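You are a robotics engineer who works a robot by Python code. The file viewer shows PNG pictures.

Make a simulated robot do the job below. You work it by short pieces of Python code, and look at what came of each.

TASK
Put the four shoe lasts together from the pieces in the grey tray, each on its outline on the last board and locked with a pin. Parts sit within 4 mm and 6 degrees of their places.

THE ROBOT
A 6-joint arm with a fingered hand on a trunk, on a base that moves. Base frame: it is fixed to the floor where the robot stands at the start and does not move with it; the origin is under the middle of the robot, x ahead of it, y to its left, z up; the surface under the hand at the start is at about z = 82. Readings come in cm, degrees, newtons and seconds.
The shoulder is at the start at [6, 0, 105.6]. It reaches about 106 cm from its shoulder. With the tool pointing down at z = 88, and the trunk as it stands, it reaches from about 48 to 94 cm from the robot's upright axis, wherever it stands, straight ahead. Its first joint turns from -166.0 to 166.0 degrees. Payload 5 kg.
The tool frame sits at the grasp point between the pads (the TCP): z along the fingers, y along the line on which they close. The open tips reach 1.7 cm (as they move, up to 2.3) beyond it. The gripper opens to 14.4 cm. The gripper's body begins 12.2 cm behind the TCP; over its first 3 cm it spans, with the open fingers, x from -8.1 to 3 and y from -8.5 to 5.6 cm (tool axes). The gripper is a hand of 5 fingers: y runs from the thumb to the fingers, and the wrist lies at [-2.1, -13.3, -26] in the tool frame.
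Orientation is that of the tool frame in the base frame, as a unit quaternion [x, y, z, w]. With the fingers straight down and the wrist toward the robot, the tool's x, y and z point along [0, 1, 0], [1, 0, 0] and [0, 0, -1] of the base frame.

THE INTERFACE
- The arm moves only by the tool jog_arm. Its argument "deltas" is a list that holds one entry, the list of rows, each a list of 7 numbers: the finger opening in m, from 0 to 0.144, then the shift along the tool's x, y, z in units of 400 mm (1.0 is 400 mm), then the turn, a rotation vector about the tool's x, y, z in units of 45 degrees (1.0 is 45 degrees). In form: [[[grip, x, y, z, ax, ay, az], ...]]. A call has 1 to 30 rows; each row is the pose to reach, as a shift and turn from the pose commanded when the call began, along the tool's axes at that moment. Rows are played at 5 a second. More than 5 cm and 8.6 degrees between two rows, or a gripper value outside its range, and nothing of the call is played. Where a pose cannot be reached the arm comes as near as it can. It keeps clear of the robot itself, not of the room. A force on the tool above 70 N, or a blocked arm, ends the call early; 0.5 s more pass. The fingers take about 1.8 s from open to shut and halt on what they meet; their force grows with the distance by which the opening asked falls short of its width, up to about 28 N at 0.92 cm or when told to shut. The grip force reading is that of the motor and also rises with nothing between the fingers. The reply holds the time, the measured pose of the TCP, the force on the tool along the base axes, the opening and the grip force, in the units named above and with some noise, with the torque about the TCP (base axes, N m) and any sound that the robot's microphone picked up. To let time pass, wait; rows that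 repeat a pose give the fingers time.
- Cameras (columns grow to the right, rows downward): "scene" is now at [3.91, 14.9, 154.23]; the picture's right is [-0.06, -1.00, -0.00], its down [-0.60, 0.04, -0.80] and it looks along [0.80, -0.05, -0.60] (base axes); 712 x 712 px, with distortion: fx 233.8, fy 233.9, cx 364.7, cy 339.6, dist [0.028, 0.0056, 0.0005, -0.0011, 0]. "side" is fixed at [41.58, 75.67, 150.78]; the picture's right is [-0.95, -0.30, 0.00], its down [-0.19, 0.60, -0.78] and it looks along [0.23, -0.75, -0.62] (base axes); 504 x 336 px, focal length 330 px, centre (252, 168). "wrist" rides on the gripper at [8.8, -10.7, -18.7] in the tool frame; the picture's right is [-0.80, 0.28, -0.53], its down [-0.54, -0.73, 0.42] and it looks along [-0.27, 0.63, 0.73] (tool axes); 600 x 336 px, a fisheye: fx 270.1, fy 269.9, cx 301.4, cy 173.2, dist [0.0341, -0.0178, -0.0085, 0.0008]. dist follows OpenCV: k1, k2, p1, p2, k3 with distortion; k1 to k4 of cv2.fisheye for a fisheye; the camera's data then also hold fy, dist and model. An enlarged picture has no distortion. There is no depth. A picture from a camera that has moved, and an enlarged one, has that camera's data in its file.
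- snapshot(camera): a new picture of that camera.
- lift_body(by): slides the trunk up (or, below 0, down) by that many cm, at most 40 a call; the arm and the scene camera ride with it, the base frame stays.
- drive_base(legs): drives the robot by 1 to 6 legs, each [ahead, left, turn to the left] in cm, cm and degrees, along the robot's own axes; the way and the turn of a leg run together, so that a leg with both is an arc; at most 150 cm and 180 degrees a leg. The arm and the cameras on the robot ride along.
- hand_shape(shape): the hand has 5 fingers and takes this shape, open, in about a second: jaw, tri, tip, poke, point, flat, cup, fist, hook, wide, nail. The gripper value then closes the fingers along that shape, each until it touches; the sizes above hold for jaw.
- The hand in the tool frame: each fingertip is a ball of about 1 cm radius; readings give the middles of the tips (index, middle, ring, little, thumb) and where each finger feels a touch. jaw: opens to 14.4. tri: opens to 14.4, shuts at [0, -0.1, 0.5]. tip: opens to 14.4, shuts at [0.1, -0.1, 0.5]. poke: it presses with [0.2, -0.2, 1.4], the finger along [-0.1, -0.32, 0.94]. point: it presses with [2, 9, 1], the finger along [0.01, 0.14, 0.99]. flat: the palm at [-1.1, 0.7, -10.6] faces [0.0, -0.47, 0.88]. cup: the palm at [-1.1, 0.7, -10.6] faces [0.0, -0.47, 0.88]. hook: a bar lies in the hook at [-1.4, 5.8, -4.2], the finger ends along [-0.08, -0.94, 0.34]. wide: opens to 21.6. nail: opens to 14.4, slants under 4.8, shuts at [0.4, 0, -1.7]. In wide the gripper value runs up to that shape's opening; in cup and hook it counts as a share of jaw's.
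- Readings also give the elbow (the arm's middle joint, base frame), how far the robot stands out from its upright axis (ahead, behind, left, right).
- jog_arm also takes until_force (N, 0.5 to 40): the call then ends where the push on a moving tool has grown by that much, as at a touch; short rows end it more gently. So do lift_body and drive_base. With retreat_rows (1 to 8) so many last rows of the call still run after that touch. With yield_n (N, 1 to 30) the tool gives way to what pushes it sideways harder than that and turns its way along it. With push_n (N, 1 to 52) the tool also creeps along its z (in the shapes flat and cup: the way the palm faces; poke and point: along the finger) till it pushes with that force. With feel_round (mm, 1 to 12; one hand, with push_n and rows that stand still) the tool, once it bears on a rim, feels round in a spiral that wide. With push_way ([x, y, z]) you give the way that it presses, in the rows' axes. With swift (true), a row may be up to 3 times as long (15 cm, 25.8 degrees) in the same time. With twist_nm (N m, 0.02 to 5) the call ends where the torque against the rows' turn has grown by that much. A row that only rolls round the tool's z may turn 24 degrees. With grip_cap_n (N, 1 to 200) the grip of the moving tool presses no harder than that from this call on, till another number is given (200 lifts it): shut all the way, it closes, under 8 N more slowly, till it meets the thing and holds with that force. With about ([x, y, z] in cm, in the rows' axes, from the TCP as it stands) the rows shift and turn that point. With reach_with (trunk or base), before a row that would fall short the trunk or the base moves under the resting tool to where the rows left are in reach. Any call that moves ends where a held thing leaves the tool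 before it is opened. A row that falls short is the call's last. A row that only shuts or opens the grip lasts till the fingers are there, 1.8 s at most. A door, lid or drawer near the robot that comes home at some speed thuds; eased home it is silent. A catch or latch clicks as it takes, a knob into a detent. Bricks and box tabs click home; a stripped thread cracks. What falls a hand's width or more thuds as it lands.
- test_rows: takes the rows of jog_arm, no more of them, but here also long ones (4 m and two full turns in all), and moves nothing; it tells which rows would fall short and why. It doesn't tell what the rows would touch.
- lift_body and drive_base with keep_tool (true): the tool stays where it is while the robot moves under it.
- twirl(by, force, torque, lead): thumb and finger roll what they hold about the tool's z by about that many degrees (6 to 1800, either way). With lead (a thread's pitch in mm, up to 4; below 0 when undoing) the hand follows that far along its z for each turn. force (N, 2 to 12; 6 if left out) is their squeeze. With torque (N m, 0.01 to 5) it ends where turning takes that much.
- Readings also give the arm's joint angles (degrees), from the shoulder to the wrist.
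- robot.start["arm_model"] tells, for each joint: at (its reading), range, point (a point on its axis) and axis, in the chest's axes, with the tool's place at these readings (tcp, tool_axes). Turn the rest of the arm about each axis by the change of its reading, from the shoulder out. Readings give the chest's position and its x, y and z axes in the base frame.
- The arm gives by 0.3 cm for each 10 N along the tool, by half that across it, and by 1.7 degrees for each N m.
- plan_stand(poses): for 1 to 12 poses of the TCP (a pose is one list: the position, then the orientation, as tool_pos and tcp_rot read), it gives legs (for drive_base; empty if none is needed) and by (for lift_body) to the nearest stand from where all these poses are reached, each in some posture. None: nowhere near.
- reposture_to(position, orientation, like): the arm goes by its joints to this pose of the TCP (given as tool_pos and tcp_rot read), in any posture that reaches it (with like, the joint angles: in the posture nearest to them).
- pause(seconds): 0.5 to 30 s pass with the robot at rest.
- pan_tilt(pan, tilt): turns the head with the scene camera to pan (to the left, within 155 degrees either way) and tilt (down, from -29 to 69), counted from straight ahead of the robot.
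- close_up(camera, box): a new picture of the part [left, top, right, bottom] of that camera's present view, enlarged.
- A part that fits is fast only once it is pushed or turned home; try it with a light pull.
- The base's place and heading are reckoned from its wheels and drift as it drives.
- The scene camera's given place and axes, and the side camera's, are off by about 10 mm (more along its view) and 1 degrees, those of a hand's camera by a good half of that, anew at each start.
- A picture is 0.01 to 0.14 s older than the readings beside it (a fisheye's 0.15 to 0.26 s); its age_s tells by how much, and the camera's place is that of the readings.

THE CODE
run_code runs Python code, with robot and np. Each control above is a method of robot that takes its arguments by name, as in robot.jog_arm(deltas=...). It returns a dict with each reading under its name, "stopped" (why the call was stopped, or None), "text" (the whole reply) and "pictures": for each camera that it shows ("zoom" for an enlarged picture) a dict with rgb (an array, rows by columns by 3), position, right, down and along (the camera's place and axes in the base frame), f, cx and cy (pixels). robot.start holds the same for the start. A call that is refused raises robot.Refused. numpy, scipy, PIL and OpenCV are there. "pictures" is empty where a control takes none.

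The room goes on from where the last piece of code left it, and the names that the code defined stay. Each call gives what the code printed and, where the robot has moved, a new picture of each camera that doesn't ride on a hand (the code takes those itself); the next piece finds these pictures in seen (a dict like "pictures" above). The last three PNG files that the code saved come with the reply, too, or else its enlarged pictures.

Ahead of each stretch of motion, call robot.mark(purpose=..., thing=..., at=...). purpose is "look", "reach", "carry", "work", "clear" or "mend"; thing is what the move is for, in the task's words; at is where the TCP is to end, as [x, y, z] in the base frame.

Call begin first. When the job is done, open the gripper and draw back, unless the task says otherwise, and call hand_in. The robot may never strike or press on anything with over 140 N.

Request:
begin()

```text
The code runs in /workdir/runs/start0.
t: 0.0
tool_pos: [41.56, -30.08, 110.41]
tcp_rot: [0.707, 0.707, 0.001, 0.0]
force: [0.5, 0.1, 0.3]
moment: [0.01, 0.01, 0.0]
opening: 14.36
grasp_force: 0.0
shape: jaw
fingertips: [[0.92, 8.13, 0.51], [-1.62, 8.23, 0.63], [-3.85, 8.28, -0.03], [-6.08, 7.9, -2.63], [0.05, -8.32, 0.32]]
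joint angles: [55.3, -9.3, 0.0, 111.3, 15.4, 70.4, -87.7]
elbow: [4.76, 1.43, 140.97]
trunk travel left (down, up): [-46.5, 12.5]
robot x, y, heading: [-0.36, 0.09, 0.0]
stands out: [52.4, 31.9, 31.9, 38.9]
chest position: [-0.07, 0.03, 105.55]
chest axes: [[1.0, 0.0, -0.0002], [0.0, 1.0, 0.0003], [0.0002, -0.0003, 1.0]]
head pan, tilt: [-3.7, 36.9]
at 0 s; pictures: scene, side
```

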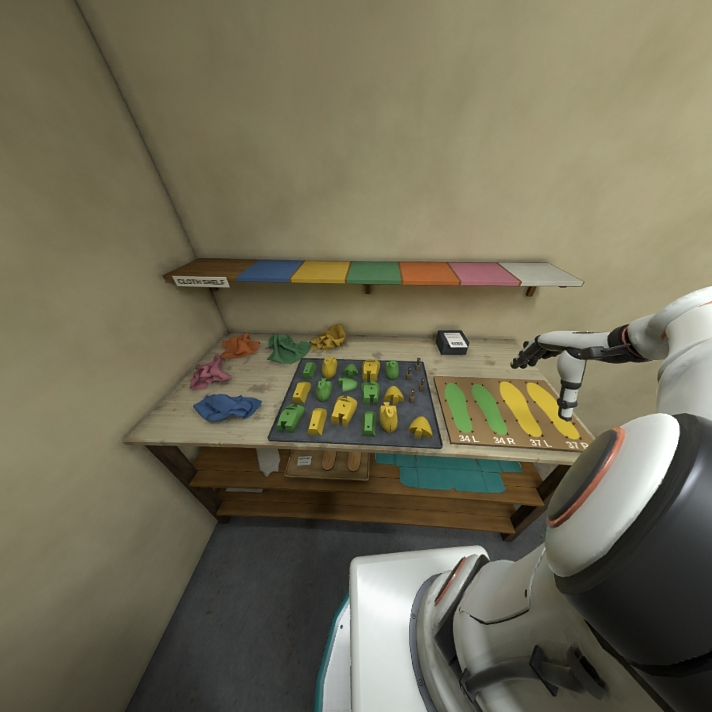

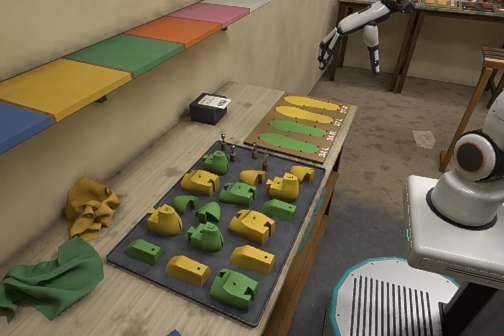

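```python
from PIL import Image
import cv2, json
print(robot.start.keys())
print(robot.start['arm_model'])
def save(p,name): Image.fromarray(p['rgb']).save(name)
r=robot.close_up(camera='scene',box=[260,330,450,460]); z=r['pictures']['zoom']; save(z,'a.png'); print({k:v for k,v in z.items() if k!='rgb'}, z['rgb'].shape)
r=robot.close_up(camera='scene',box=[420,320,610,460]); save(r['pictures']['zoom'],'b.png')
r=robot.close_up(camera='side',box=[100,125,340,330]); save(r['pictures']['zoom'],'c.png')
```

```text
dict_keys(['stopped', 'text', 't', 'tool_pos', 'tcp_rot', 'force', 'moment', 'opening', 'grasp_force', 'shape', 'fingertips', 'joint angles', 'elbow', 'trunk travel left (down, up)', 'robot x, y, heading', 'stands out', 'chest position', 'chest axes', 'head pan, tilt', 'pictures', 'arm_model'])
{'at': [55.32, -9.32, 0.0, 111.32, 15.39, 70.44, -87.74], 'range': [[-164.0, 164.0], [-84.0, 118.0], [0.0, 0.0], [2.0, 147.0], [-164.0, 164.0], [-164.0, 164.0], [-172.0, 172.0]], 'point': [[5.98, 0.02, -17.14], [5.98, 0.03, 0.03], [5.0, 1.44, 10.5], [4.91, 1.57, 35.56], [12.68, -9.66, 36.67], [28.2, -32.1, 30.88], [32.41, -32.1, 25.29]], 'axis': [[0.0002, -0.0003, -1.0], [0.8224, 0.569, 0.0], [0.0, 0.0, 0.0], [0.8224, 0.569, 0.0], [0.5566, -0.8045, -0.2075], [0.9921, 0.0334, 0.121], [0.6016, -0.0007, -0.7988]], 'slides': [False, False, False, False, False, False, False], 'tcp': [41.53, -29.99, 4.86], 'tool_axes': [[0.0008, 1.0, -0.0002], [1.0, -0.0008, -0.0002], [-0.0002, -0.0002, -1.0]]}
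{'position': array([  3.91,  14.9 , 154.23]), 'right': array([-6.39e-02, -9.98e-01, -3.00e-04]), 'down': array([-0.5999,  0.0386, -0.7991]), 'along': array([ 0.7975, -0.0509, -0.6012]), 'f': 880.5, 'cx': 391.3, 'cy': 149.3, 'age_s': 0.086} (712, 712, 3)
at 0 s; pictures: a.png, b.png, c.png
```

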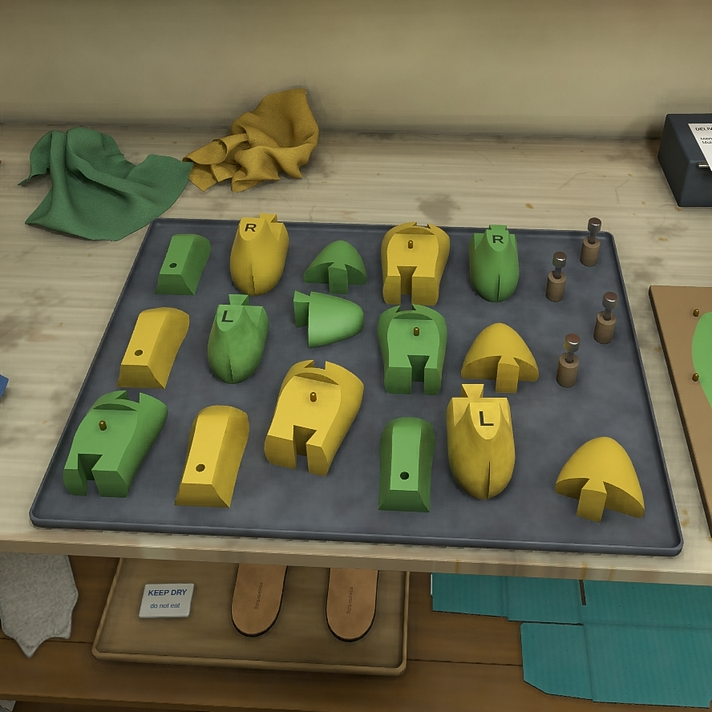

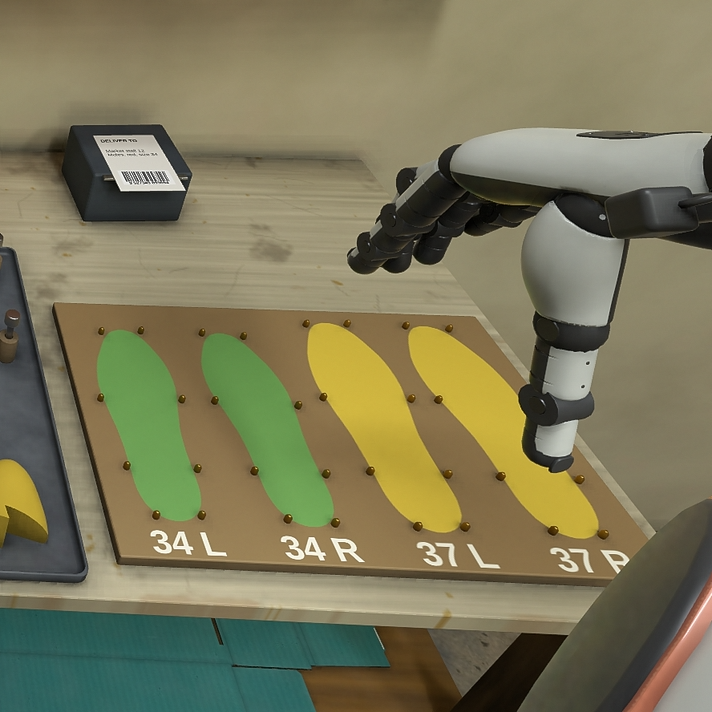

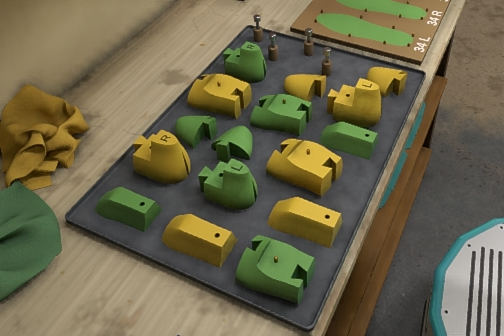

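```python
def cu(cam,box,name=None):
    r=robot.close_up(camera=cam,box=box); z=r['pictures']['zoom']
    if name: save(z,name)
    return z
z1=cu('scene',[265,375,345,445],'a.png')
z2=cu('scene',[325,352,405,422],'b.png')
z3=cu('scene',[365,355,445,445],'c.png')
print(z1['f'],z3['f'])
```

```text
2096.5 1862.9
at 0 s; pictures: a.png, b.png, c.png
```

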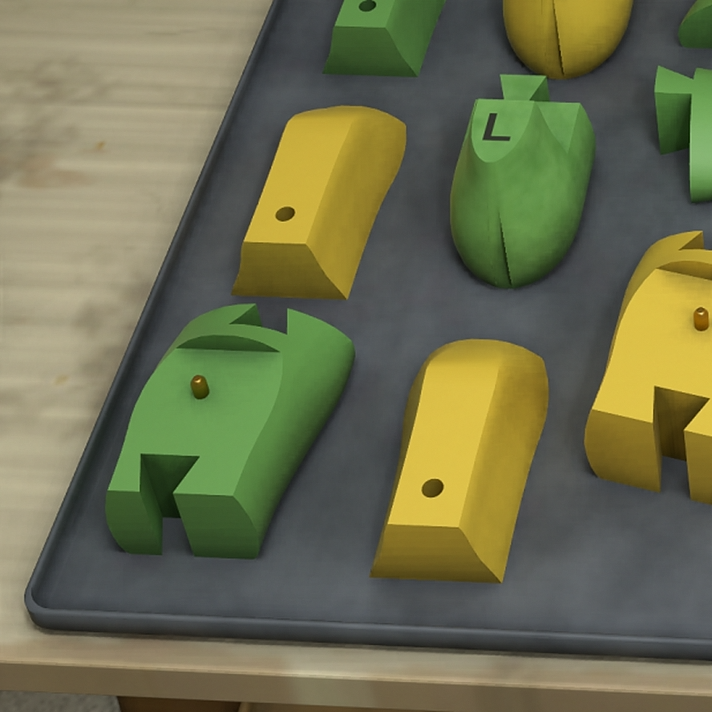

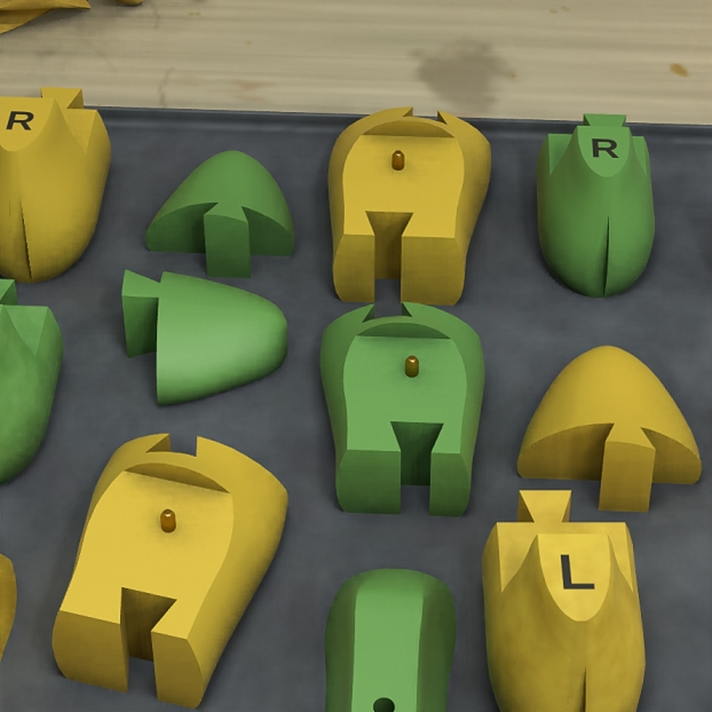

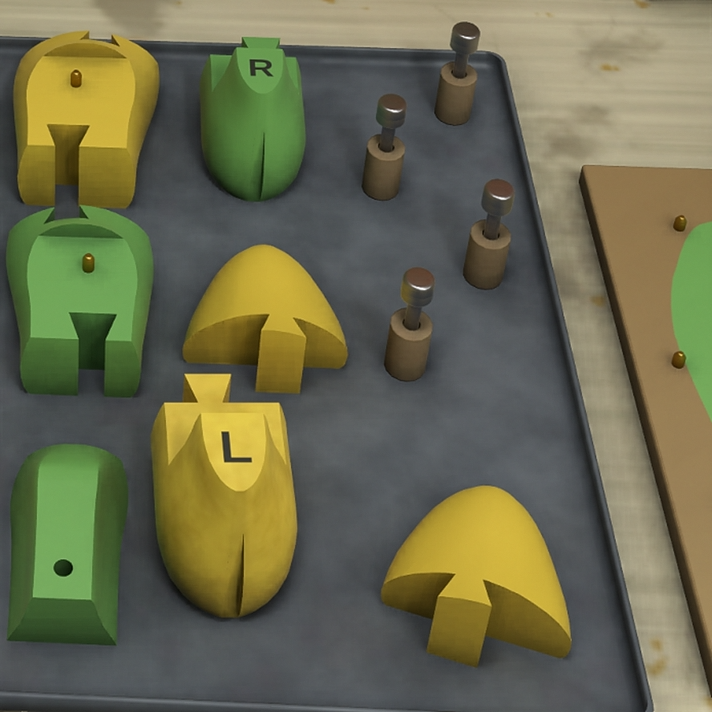

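```python
s1=cu('side',[195,235,285,315],'a.png')
s2=cu('side',[170,140,280,215],'b.png')
s3=cu('side',[225,160,325,230],'c.png')
```

```text
at 0 s; pictures: a.png, b.png, c.png
```

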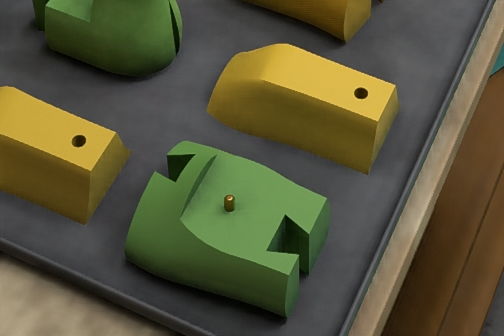

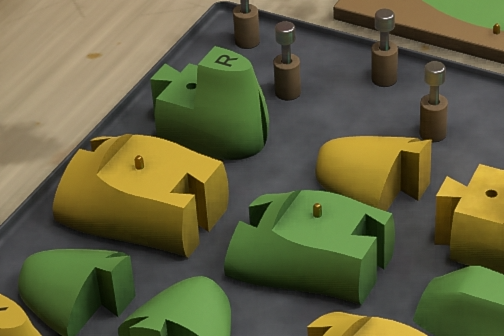

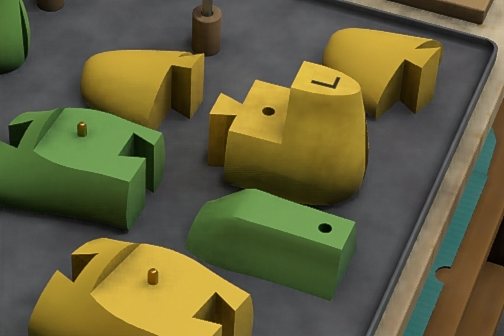

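```python
from scipy.spatial.transform import Rotation as Rot
def ray(p,u,v):
    d=p['along']+p['right']*(u-p['cx'])/p['f']+p['down']*(v-p['cy'])/p['f']
    return d/np.linalg.norm(d)
def onz(p,u,v,z):
    d=ray(p,u,v); return p['position']+d*(z-p['position'][2])/d[2]
zb=cu('scene',[420,320,610,460]); za=cu('scene',[260,330,450,460])
for n,(u,v) in dict(tl=(152,221),tr=(620,234),br=(682,549),bl=(31,518)).items(): print(n,onz(za,u,v,83).round(1))
for n,(u,v) in dict(tl=(53,304),tr=(476,316),bl=(120,563),heel=(180,521),toe=(120,330),h4=(580,538),t4=(425,326)).items(): print(n,onz(zb,u,v,83.5).round(1))
s4=cu('side',[240,85,365,170],'a.png')
s5=cu('side',[305,0,425,80],'b.png')
w=robot.snapshot(camera='wrist')['pictures']['wrist']; save(w,'c.png'); print({k:v for k,v in w.items() if k!='rgb'})
print({k:v for k,v in robot.start['pictures']['scene'].items() if k!='rgb'})
print({k:v for k,v in s4.items() if k!='rgb'})
```

```text
tl [85.8 38.8 83. ]
tr [ 79.9 -17.3  83. ]
br [ 41.2 -11.9  83. ]
bl [47.5 43.3 83. ]
tl [ 70.7 -18.   83.5]
tr [ 66.1 -62.   83.5]
bl [ 41.7 -14.8  83.5]
heel [ 45.1 -21.2  83.5]
toe [ 66.6 -23.8  83.5]
h4 [ 41.4 -53.8  83.5]
t4 [ 65.1 -55.7  83.5]
{'position': array([ 30.82, -21.4 , 129.06]), 'right': array([ 0.2838, -0.7964,  0.534 ]), 'down': array([-0.7267, -0.542 , -0.4221]), 'along': array([ 0.6256, -0.2683, -0.7327]), 'f': 270.1, 'cx': 301.4, 'cy': 173.2, 'fy': 269.9, 'dist': array([ 0.0341, -0.0178, -0.0085,  0.0008]), 'model': 'fisheye', 'age_s': 0.233}
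{'position': array([  3.91,  14.9 , 154.23]), 'right': array([-6.39e-02, -9.98e-01, -3.00e-04]), 'down': array([-0.5999,  0.0386, -0.7991]), 'along': array([ 0.7975, -0.0509, -0.6012]), 'f': 233.8, 'cx': 364.7, 'cy': 339.6, 'fy': 233.9, 'dist': array([ 0.028 ,  0.0056,  0.0005, -0.0011,  0.    ]), 'model': 'radial', 'age_s': 0.086}
{'position': array([ 41.58,  75.67, 150.78]), 'right': array([-0.9549, -0.297 ,  0.    ]), 'down': array([-0.1855,  0.5963, -0.781 ]), 'along': array([ 0.232 , -0.7458, -0.6245]), 'f': 1304.0, 'cx': 52.4, 'cy': 328.1, 'age_s': 0.09}
at 0 s; pictures: a.png, b.png, c.png
```

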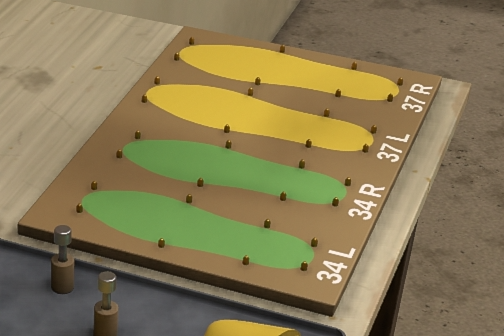

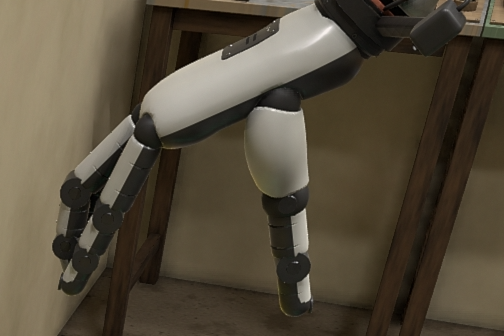

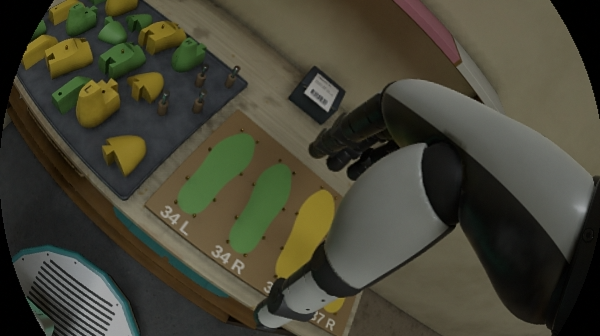

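```python
import pickle, time
def tiles(cam,x0,y0,x1,y1,bw,bh,ov=0.8):
    out=[]
    xs=np.arange(x0,x1-bw*0.999+bw*ov,bw*ov); ys=np.arange(y0,y1-bh*0.999+bh*ov,bh*ov)
    for y in ys:
        for x in xs:
            out.append(cu(cam,[int(x),int(y),int(x+bw),int(y+bh)]))
    return out
t0=time.time()
Tsc=tiles('scene',262,335,600,460,100,100)
print(len(Tsc),[ (t['f'],t['cx'],t['cy']) for t in Tsc],time.time()-t0)
Tsd=tiles('side',100,85,365,330,84,56)
print(len(Tsd),[ (t['f'],t['cx'],t['cy']) for t in Tsd][:6],time.time()-t0)
zw=cu('wrist',[140,100,340,330],'a.png'); print({k:v for k,v in zw.items() if k!='rgb'},zw['rgb'].shape)
zw2=cu('wrist',[60,40,260,200],'b.png'); print({k:v for k,v in zw2.items() if k!='rgb'},zw2['rgb'].shape)
zw3=cu('wrist',[170,110,270,166],'c.png'); print({k:v for k,v in zw3.items() if k!='rgb'},zw3['rgb'].shape)
```

```text
8 [(1673.6, 730.4, 33.0), (1667.1, 161.7, 34.3), (1674.9, -405.6, 33.1), (1688.0, -965.6, 33.3), (1680.1, 730.2, -531.1), (1672.2, 161.6, -528.0), (1688.0, -407.3, -532.7), (1702.6, -967.8, -530.0)] 7.474463939666748
Traceback (most recent call last):
  File "code5", line 13, in <module>
    Tsd=tiles('side',100,85,365,330,84,56)
  File "code5", line 8, in tiles
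    out.append(cu(cam,[int(x),int(y),int(x+bw),int(y+bh)]))
               ~~^^^^^^^^^^^^^^^^^^^^^^^^^^^^^^^^^^^^^^^^^
  File "code2", line 3, in cu
    r=robot.close_up(camera=cam,box=box); z=r['pictures']['zoom']
Refused: 365 is not a number from 0 to 336
at 0 s; pictures: 041_zoom.png, 042_zoom.png, 043_zoom.png
```

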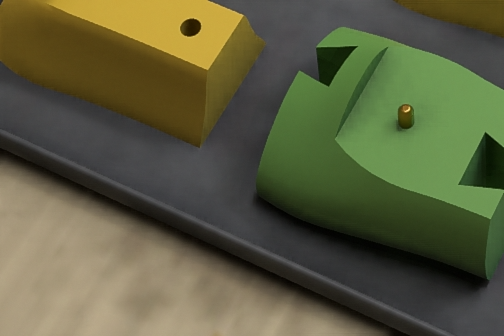

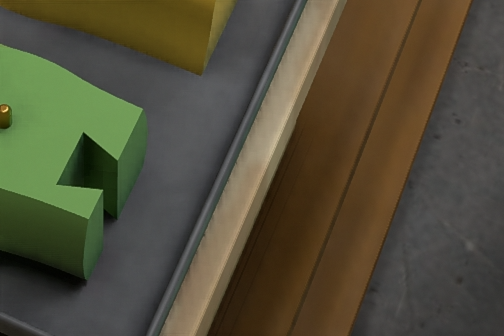

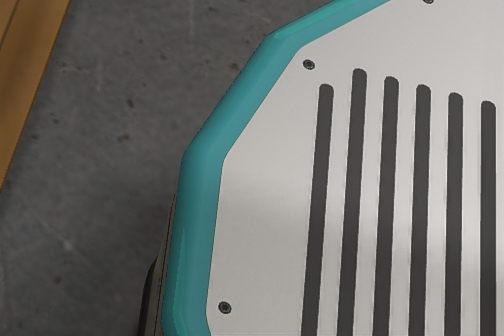

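```python
SZ={'scene':(712,712),'side':(504,336),'wrist':(600,336)}
def tiles(cam,x0,y0,x1,y1,bw,bh,ov=0.85):
    out=[]
    nx=max(1,int(np.ceil((x1-x0-bw)/(bw*ov)))+1); ny=max(1,int(np.ceil((y1-y0-bh)/(bh*ov)))+1)
    for y in np.linspace(y0,y1-bh,ny):
        for x in np.linspace(x0,x1-bw,nx):
            out.append(cu(cam,[int(x),int(y),int(x+bw),int(y+bh)]))
    return out
def mosaic(T,f):
    # same axes for all tiles
    ext=[]
    for t in T:
        h,w=t['rgb'].shape[:2]
        ext.append([(-t['cx'])/t['f'],(-t['cy'])/t['f'],(w-t['cx'])/t['f'],(h-t['cy'])/t['f']])
    ext=np.array(ext); a0,b0=ext[:,:2].min(0); a1,b1=ext[:,2:].max(0)
    W=int((a1-a0)*f);H=int((b1-b0)*f); cx=-a0*f; cy=-b0*f
    acc=np.zeros((H,W,3)); wt=np.zeros((H,W))
    for t in T:
        s=f/t['f']; h,w=t['rgb'].shape[:2]
        M=np.array([[s,0,cx-s*t['cx']+0.5*s-0.5],[0,s,cy-s*t['cy']+0.5*s-0.5]])
        ww=np.outer(np.minimum(np.arange(h)+1,h-np.arange(h)),np.minimum(np.arange(w)+1,w-np.arange(w))).astype(np.float32)**2
        wi=cv2.warpAffine(ww,M,(W,H)); im=cv2.warpAffine(t['rgb'].astype(np.float32),M,(W,H),flags=cv2.INTER_CUBIC,borderMode=cv2.BORDER_REPLICATE)
        acc+=im*wi[...,None]; wt+=wi
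    p={k:T[0][k] for k in ('position','right','down','along')}
    p.update(rgb=np.clip(acc/np.maximum(wt,1e-6)[...,None],0,255).astype(np.uint8),f=f,cx=cx,cy=cy)
    return p
Tsd=tiles('side',100,85,365,330,84,56)
Msc=mosaic(Tsc,1680.); Msd=mosaic(Tsd,1980.)
print(Msc['rgb'].shape,Msd['rgb'].shape)
zw=cu('wrist',[140,100,340,330]); print({k:v for k,v in zw.items() if k!='rgb'},zw['rgb'].shape)
zw3=cu('wrist',[170,110,270,166],'c.png'); print({k:v for k,v in zw3.items() if k!='rgb'},zw3['rgb'].shape)
save(Msc,'a.png'); save(Msd,'b.png')
```

```text
(1280, 2402, 3) (1470, 1590, 3)
{'position': array([ 30.82, -21.4 , 129.06]), 'right': array([ 0.2838, -0.7964,  0.534 ]), 'down': array([-0.7267, -0.542 , -0.4221]), 'along': array([ 0.6256, -0.2683, -0.7327]), 'f': 563.1, 'cx': 472.2, 'cy': 176.4, 'age_s': 0.233} (600, 600, 3)
{'position': array([ 30.82, -21.4 , 129.06]), 'right': array([ 0.2838, -0.7964,  0.534 ]), 'down': array([-0.7267, -0.542 , -0.4221]), 'along': array([ 0.6256, -0.2683, -0.7327]), 'f': 1435.8, 'cx': 767.5, 'cy': 503.9, 'age_s': 0.233} (600, 600, 3)
at 0 s; pictures: c.png, b.png
```

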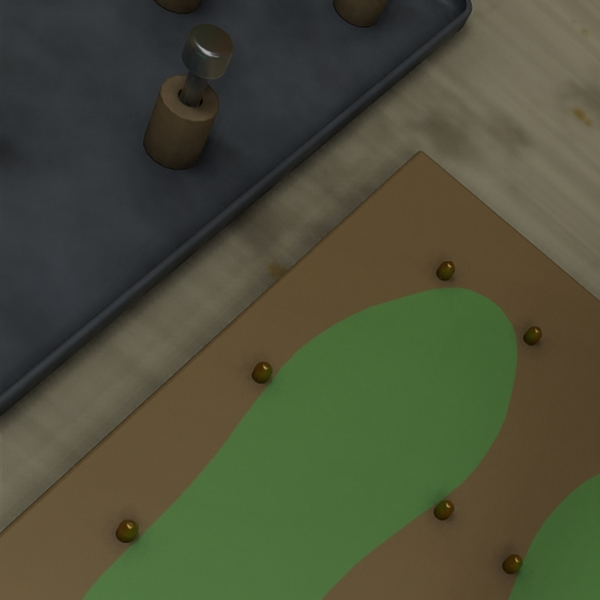

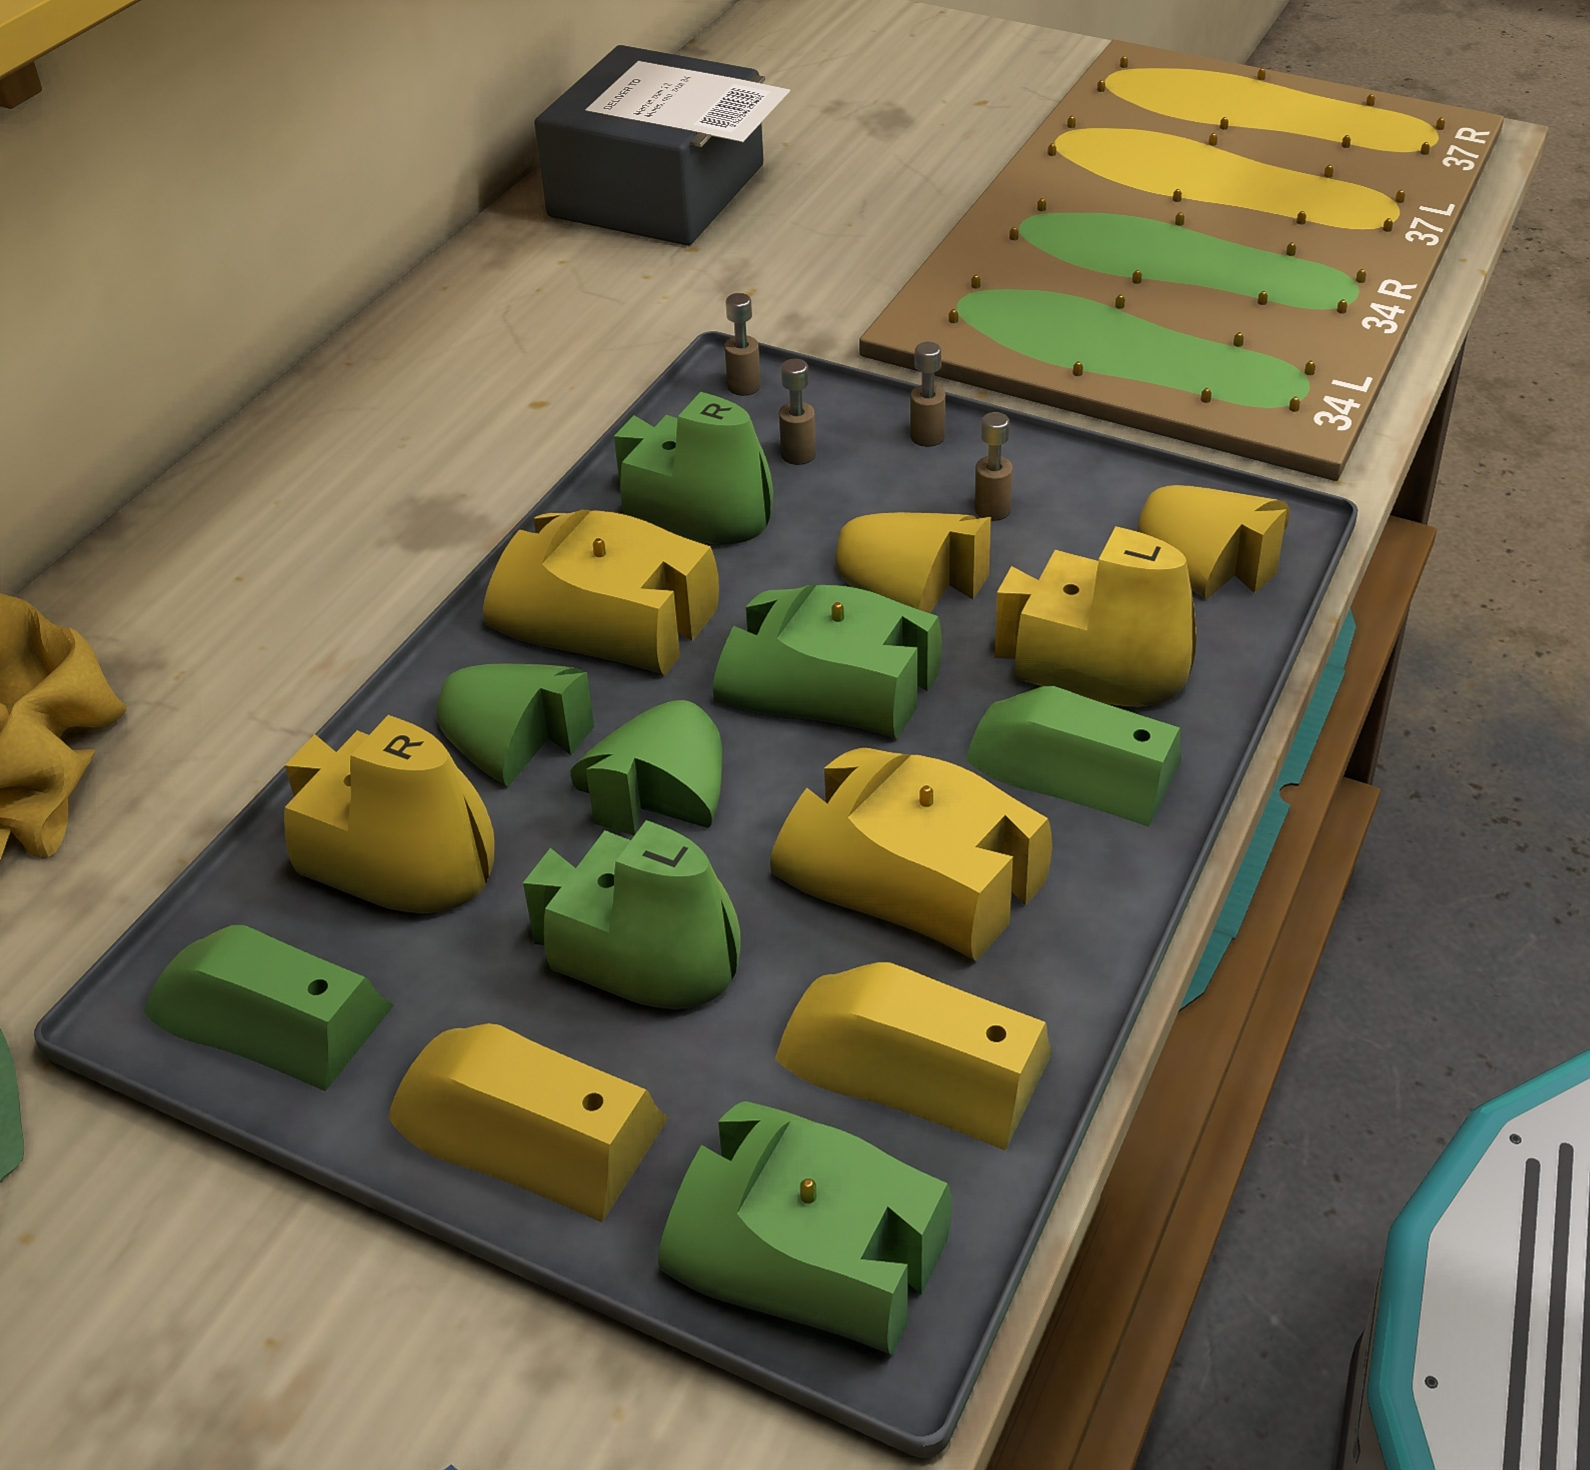

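```python
Tw=tiles('wrist',60,0,400,336,90,90)
print([(round(t['f']),round(t['cx']),round(t['cy'])) for t in Tw])
Mw=mosaic(Tw,1000.)
print(Mw['rgb'].shape)
import os; print(os.getcwd())
Image.fromarray(Msc['rgb'][100:1000,0:1300]).save('sc1.png')
Image.fromarray(Msc['rgb'][100:1000,1100:2400]).save('sc2.png')
save(Mw,'mw.png')
```

```text
[(635, 1008, 774), (1038, 967, 938), (1260, 700, 1001), (1391, 357, 1041), (1304, -10, 1014), (835, 1120, 598), (1236, 1024, 673), (1549, 752, 727), (1656, 362, 736), (1593, -47, 731), (970, 1203, 327), (1364, 1067, 332), (1649, 762, 335), (1760, 363, 335), (1701, -55, 335), (866, 1138, 43), (1266, 1034, -17), (1575, 754, -59), (1689, 363, -68), (1632, -52, -66), (674, 1029, -151), (1077, 977, -298), (1318, 710, -365), (1446, 358, -399), (1362, -18, -376)]
(2333, 2055, 3)
/workdir/runs/start0
at 0 s; pictures: sc1.png, sc2.png
```

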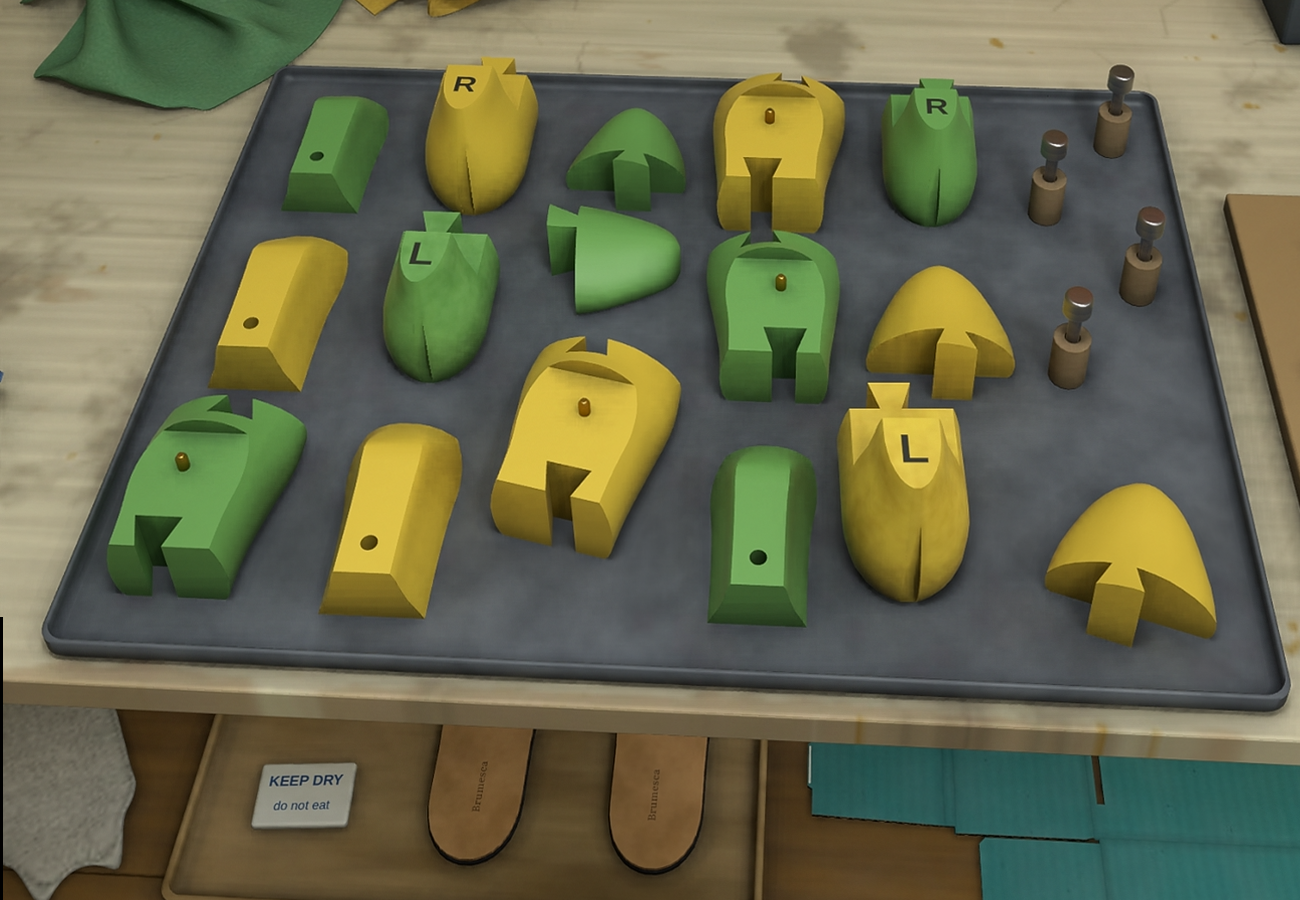

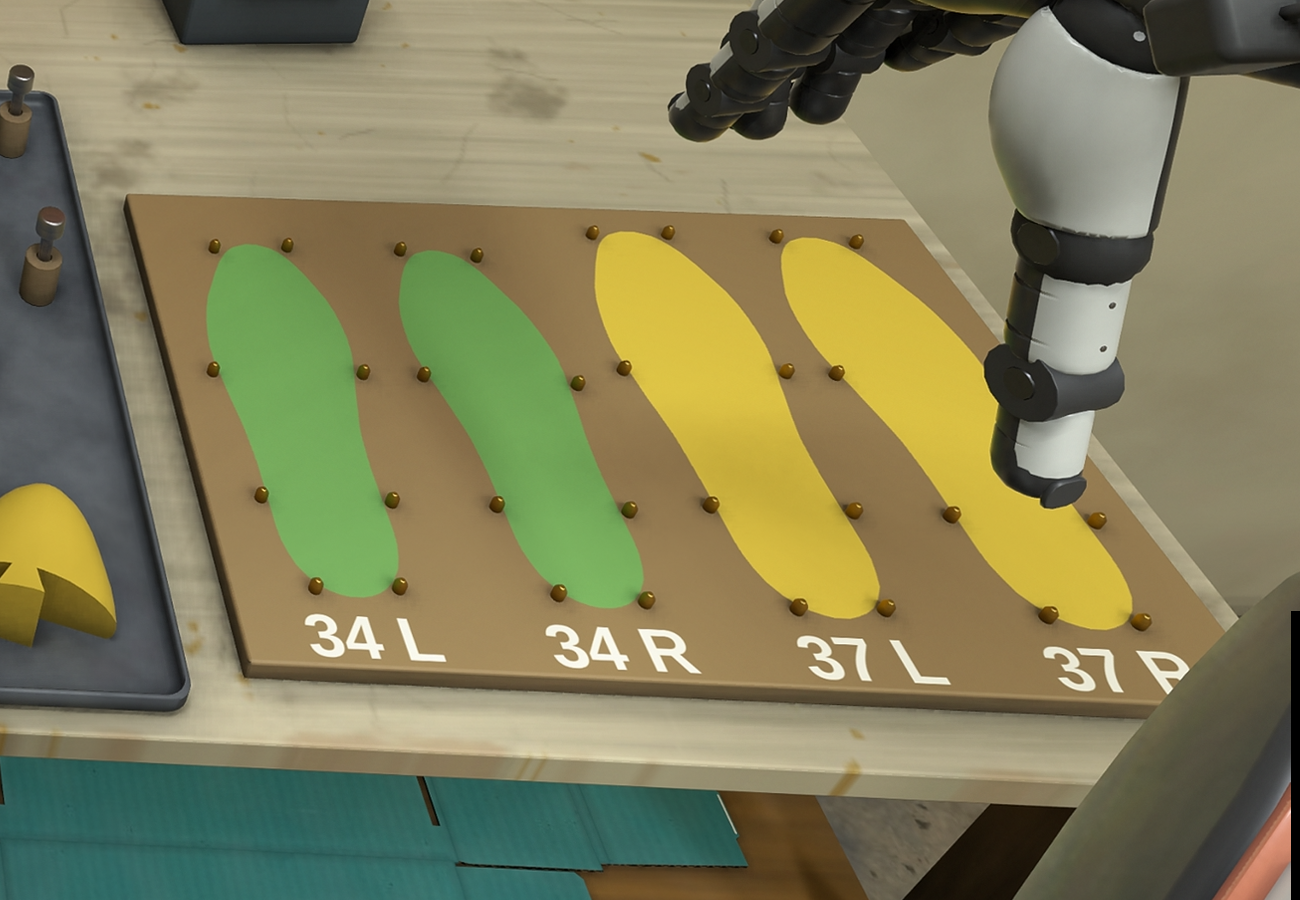

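View /workdir/runs/start0/mw.png

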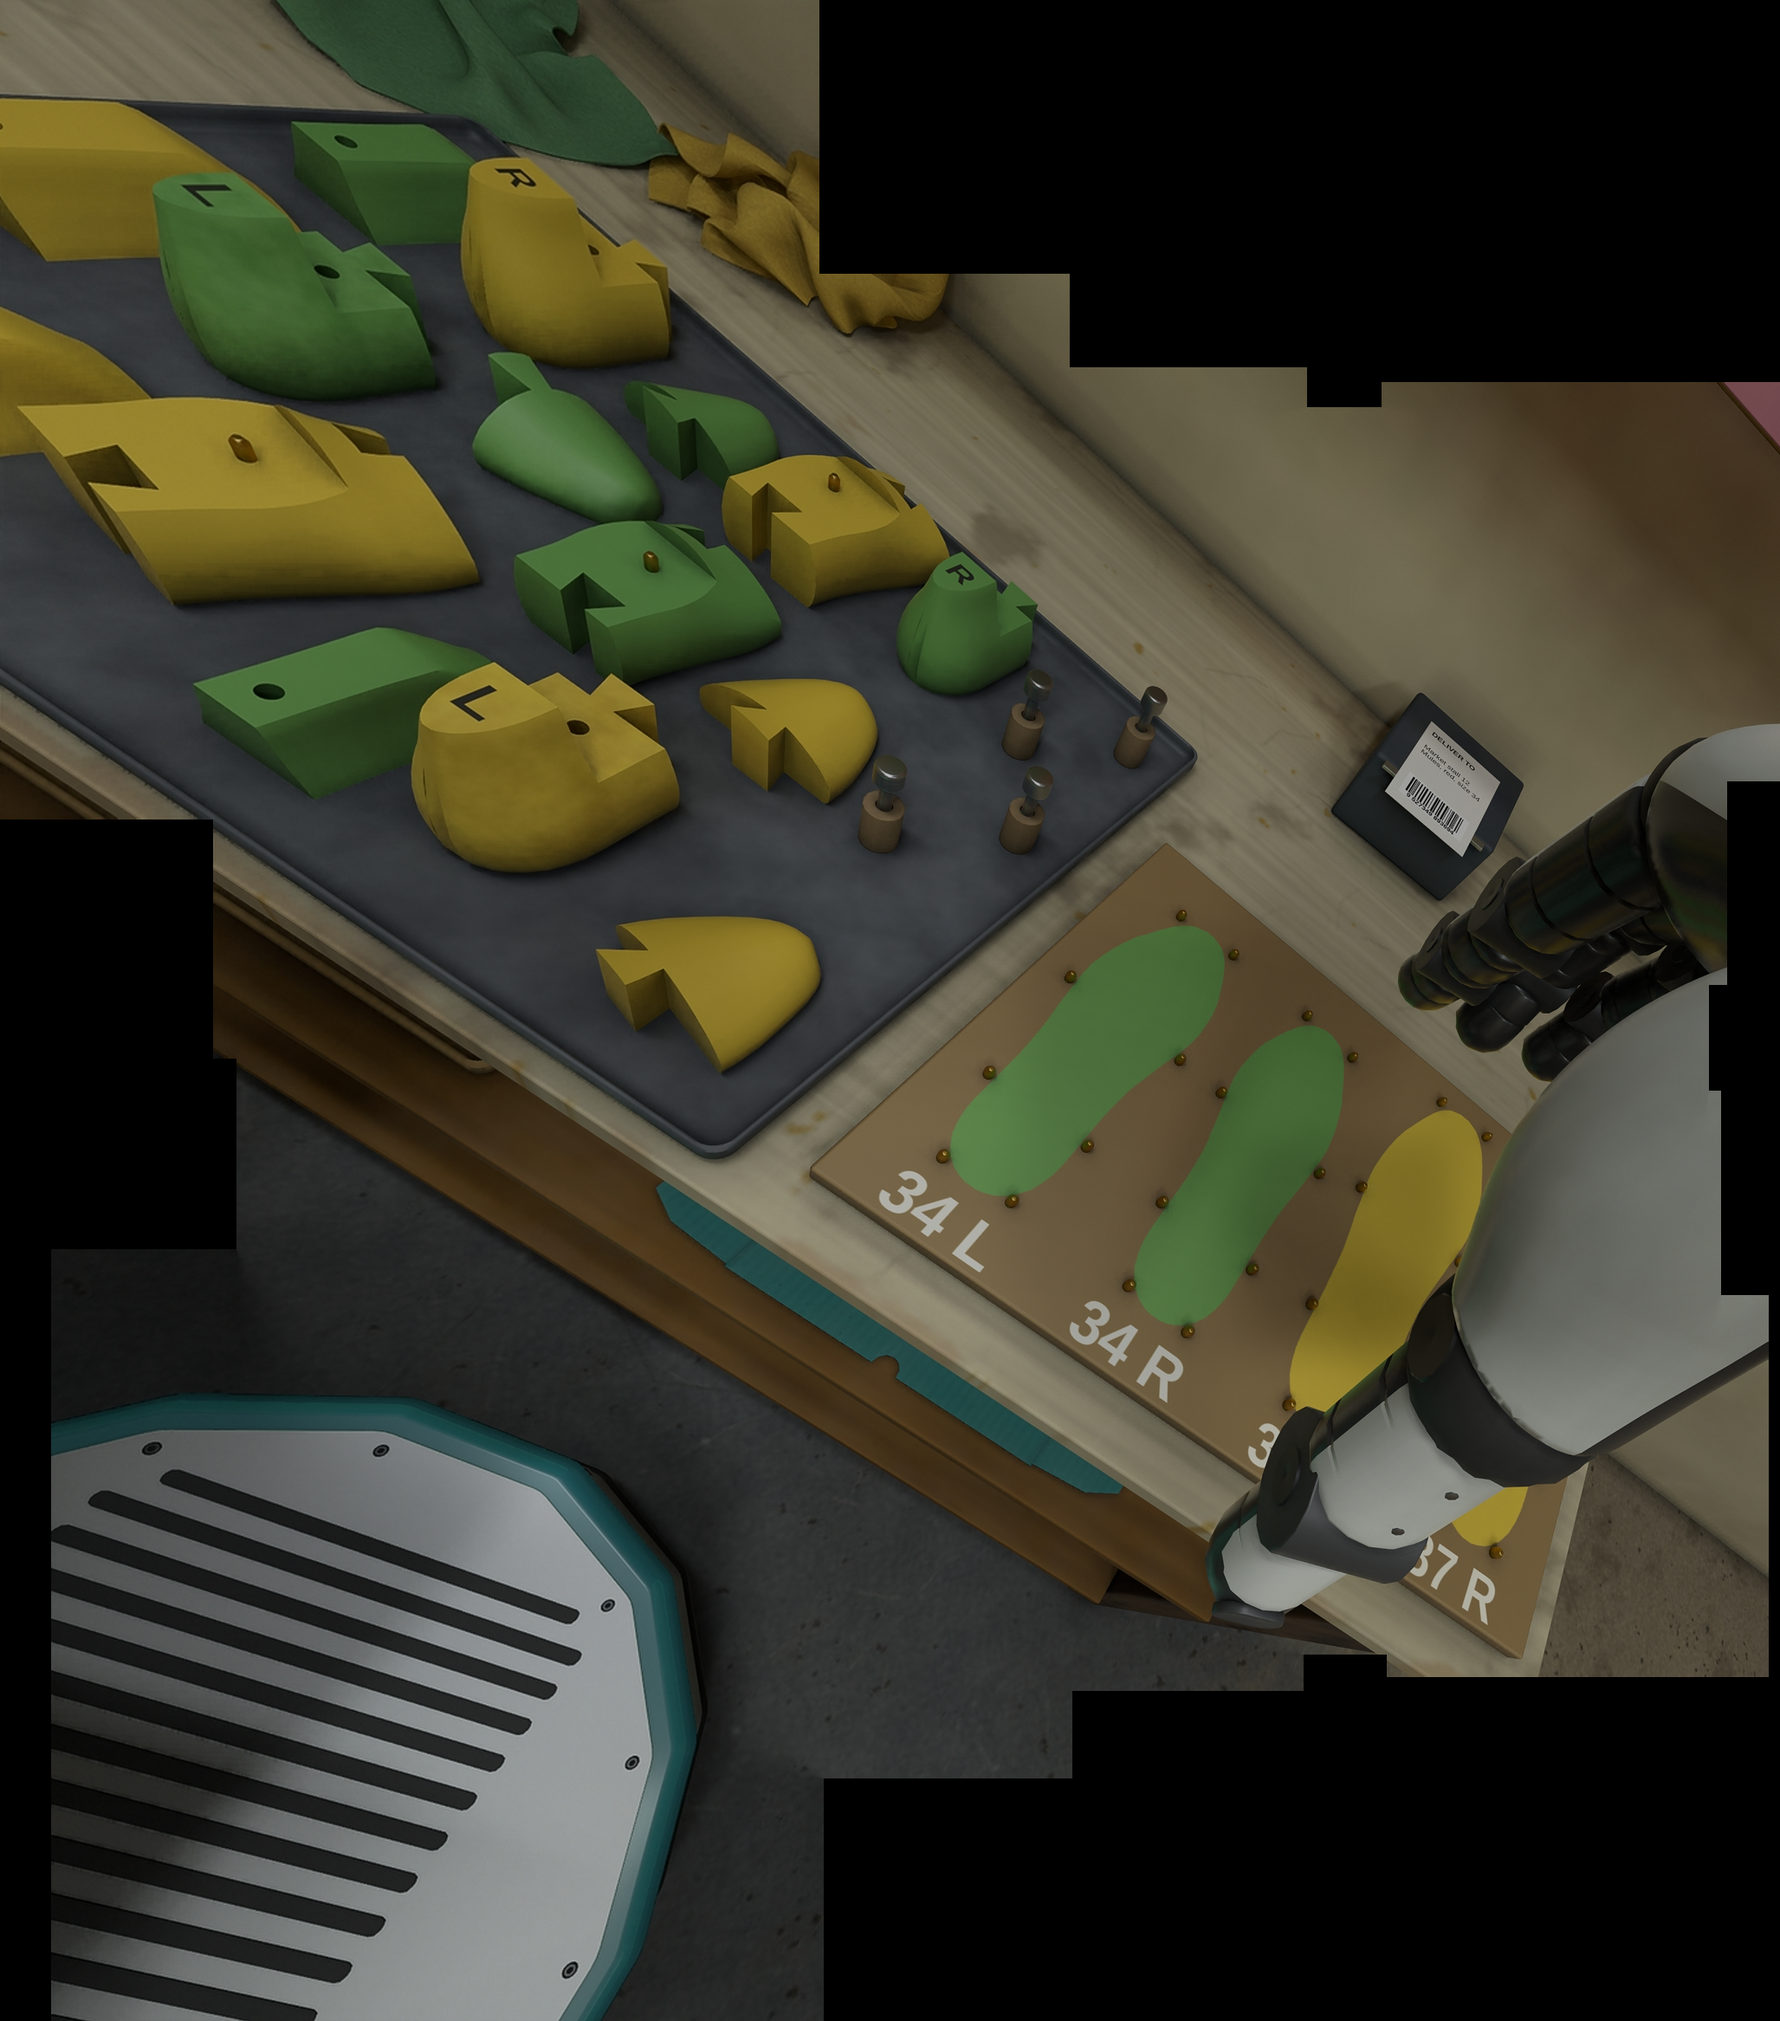

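```python
from scipy.optimize import least_squares
pickle.dump(dict(Msc=Msc,Msd=Msd,Mw=Mw),open('m0.pkl','wb'))
KW=2055/1800
def S1(p): return None if p is None else (p[0],p[1]+100)
def S2(p): return None if p is None else (p[0]+1100,p[1]+100)
def W_(p): return None if p is None else (p[0]*KW,p[1]*KW)
obs={}
sn=['toeL','toeR','ballL','ballR','waL','waR','heL','heR']
D={'34L':([(215,246),(288,245),(213,369),(363,372),(261,494),(392,500),(316,585),(400,586)],[(953,316),(976,281),(1078,368),(1120,301),(1206,395),(1239,339),(1295,404),(1310,367)],[(1195,925),(1247,965),(1082,987),(1193,1071),(1000,1084),(1099,1158),(953,1169),(1023,1214)]),
'34R':([(401,248),(477,255),(424,374),(578,382),(497,504),(629,509),(559,593),(647,600)],[(1014,233),(1042,204),(1137,276),(1180,218),(1263,297),(1291,248),(1342,306),(1361,275)],[(1322,1026),(1367,1068),(1235,1104),(1334,1186),(1175,1215),(1266,1282),(1141,1300),(1201,1346)]),
'37L':([(593,232),(668,232),(624,368),(786,371),(711,504),(854,510),(798,607),(886,607)],[(1052,149),(1072,121),(1177,195),(1213,139),(1301,217),(1329,170),(1388,225),(1400,195)],[(1458,1113),(1503,1149),(1377,1199),None,(1326,1318),None,(1303,1419),None]),
'37R':([(777,236),(857,241),(837,372),None,(952,514),(1097,520),(1049,614),(1141,621)],[(1102,85),(1124,61),(1224,122),(1261,73),(1346,141),(1371,99),(1425,148),(1441,123)],[None]*7+[(1513,1569)])}
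for k,(a,b,c) in D.items():
    for i,n in enumerate(sn): obs['s'+k+n]=[S2(a[i]),b[i],W_(c[i])]
for n,a,b,c in [('hBg1',(316,156),(318,987),(350,143)),('hBy1',(251,323),(593,1101),None),('hBy2',(369,542),(996,1033),None),('hBg2',(758,557),(1142,735),(272,699)),('hHgL',None,(606,880),(330,274)),('hHyL',None,(1071,589),(585,735)),
  ('pMg2',(182,461),(808,1190),None),('pMy2',(584,407),(926,796),(245,453)),('pMg1',(781,282),(838,611),(658,568)),('pMy1',(770,116),(600,547),(843,487))]:
    obs[n]=[S1(a),b,W_(c)]
M0=[Msc,Msd,Mw]
def refine_blob(im,p,kind,R=15):
    x,y=int(round(p[0])),int(round(p[1])); c=im[y-R:y+R+1,x-R:x+R+1].astype(float)
    if kind=='h':
        g=c[...,1]; m=g<(np.median(np.r_[g[0],g[-1],g[:,0],g[:,-1]])+g.min())/2
    else:
        b=c[...,2]; lum=c.sum(2)+1
        m=(b/lum<0.13)&(c[...,0]>c[...,1]*1.0)&(c[...,1]<0.72*np.median(c[...,1])+25) | (c[...,1]<0.55*np.median(c[...,1]))
    m=cv2.morphologyEx(m.astype(np.uint8),cv2.MORPH_CLOSE,np.ones((3,3)))
    n,l,st,ce=cv2.connectedComponentsWithStats(m)
    if n<2: return p,None
    i=1+np.argmax(st[1:,4]); pts=np.argwhere(l==i)[:,::-1]
    hull=cv2.convexHull(pts.astype(np.int32)); mm=cv2.moments(hull)
    if mm['m00']==0: return p,None
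    return (x-R+mm['m10']/mm['m00'],y-R+mm['m01']/mm['m00']),hull+[x-R,y-R]
sheet=[];obs2={}
for n,o in obs.items():
    obs2[n]=[]
    for j,p in enumerate(o):
        if p is None: obs2[n].append(None); continue
        q,h=refine_blob(M0[j]['rgb'],p,n[0],R=22 if (j==2 and n[0]!='s') else 15)
        obs2[n].append(q)
        x,y=int(p[0]),int(p[1]); c=cv2.resize(M0[j]['rgb'][y-18:y+18,x-18:x+18],None,fx=3,fy=3,interpolation=cv2.INTER_CUBIC).copy()
        if h is not None: cv2.polylines(c,[((h-[x-18,y-18])*3+1).astype(np.int32)],True,(255,255,255),1)
        sheet.append(c)
while len(sheet)%14: sheet.append(np.zeros_like(sheet[0]))
Image.fromarray(np.vstack([np.hstack(sheet[i:i+14]) for i in range(0,len(sheet),14)])).save('a.png')
```

```text
at 0 s; pictures: a.png
```

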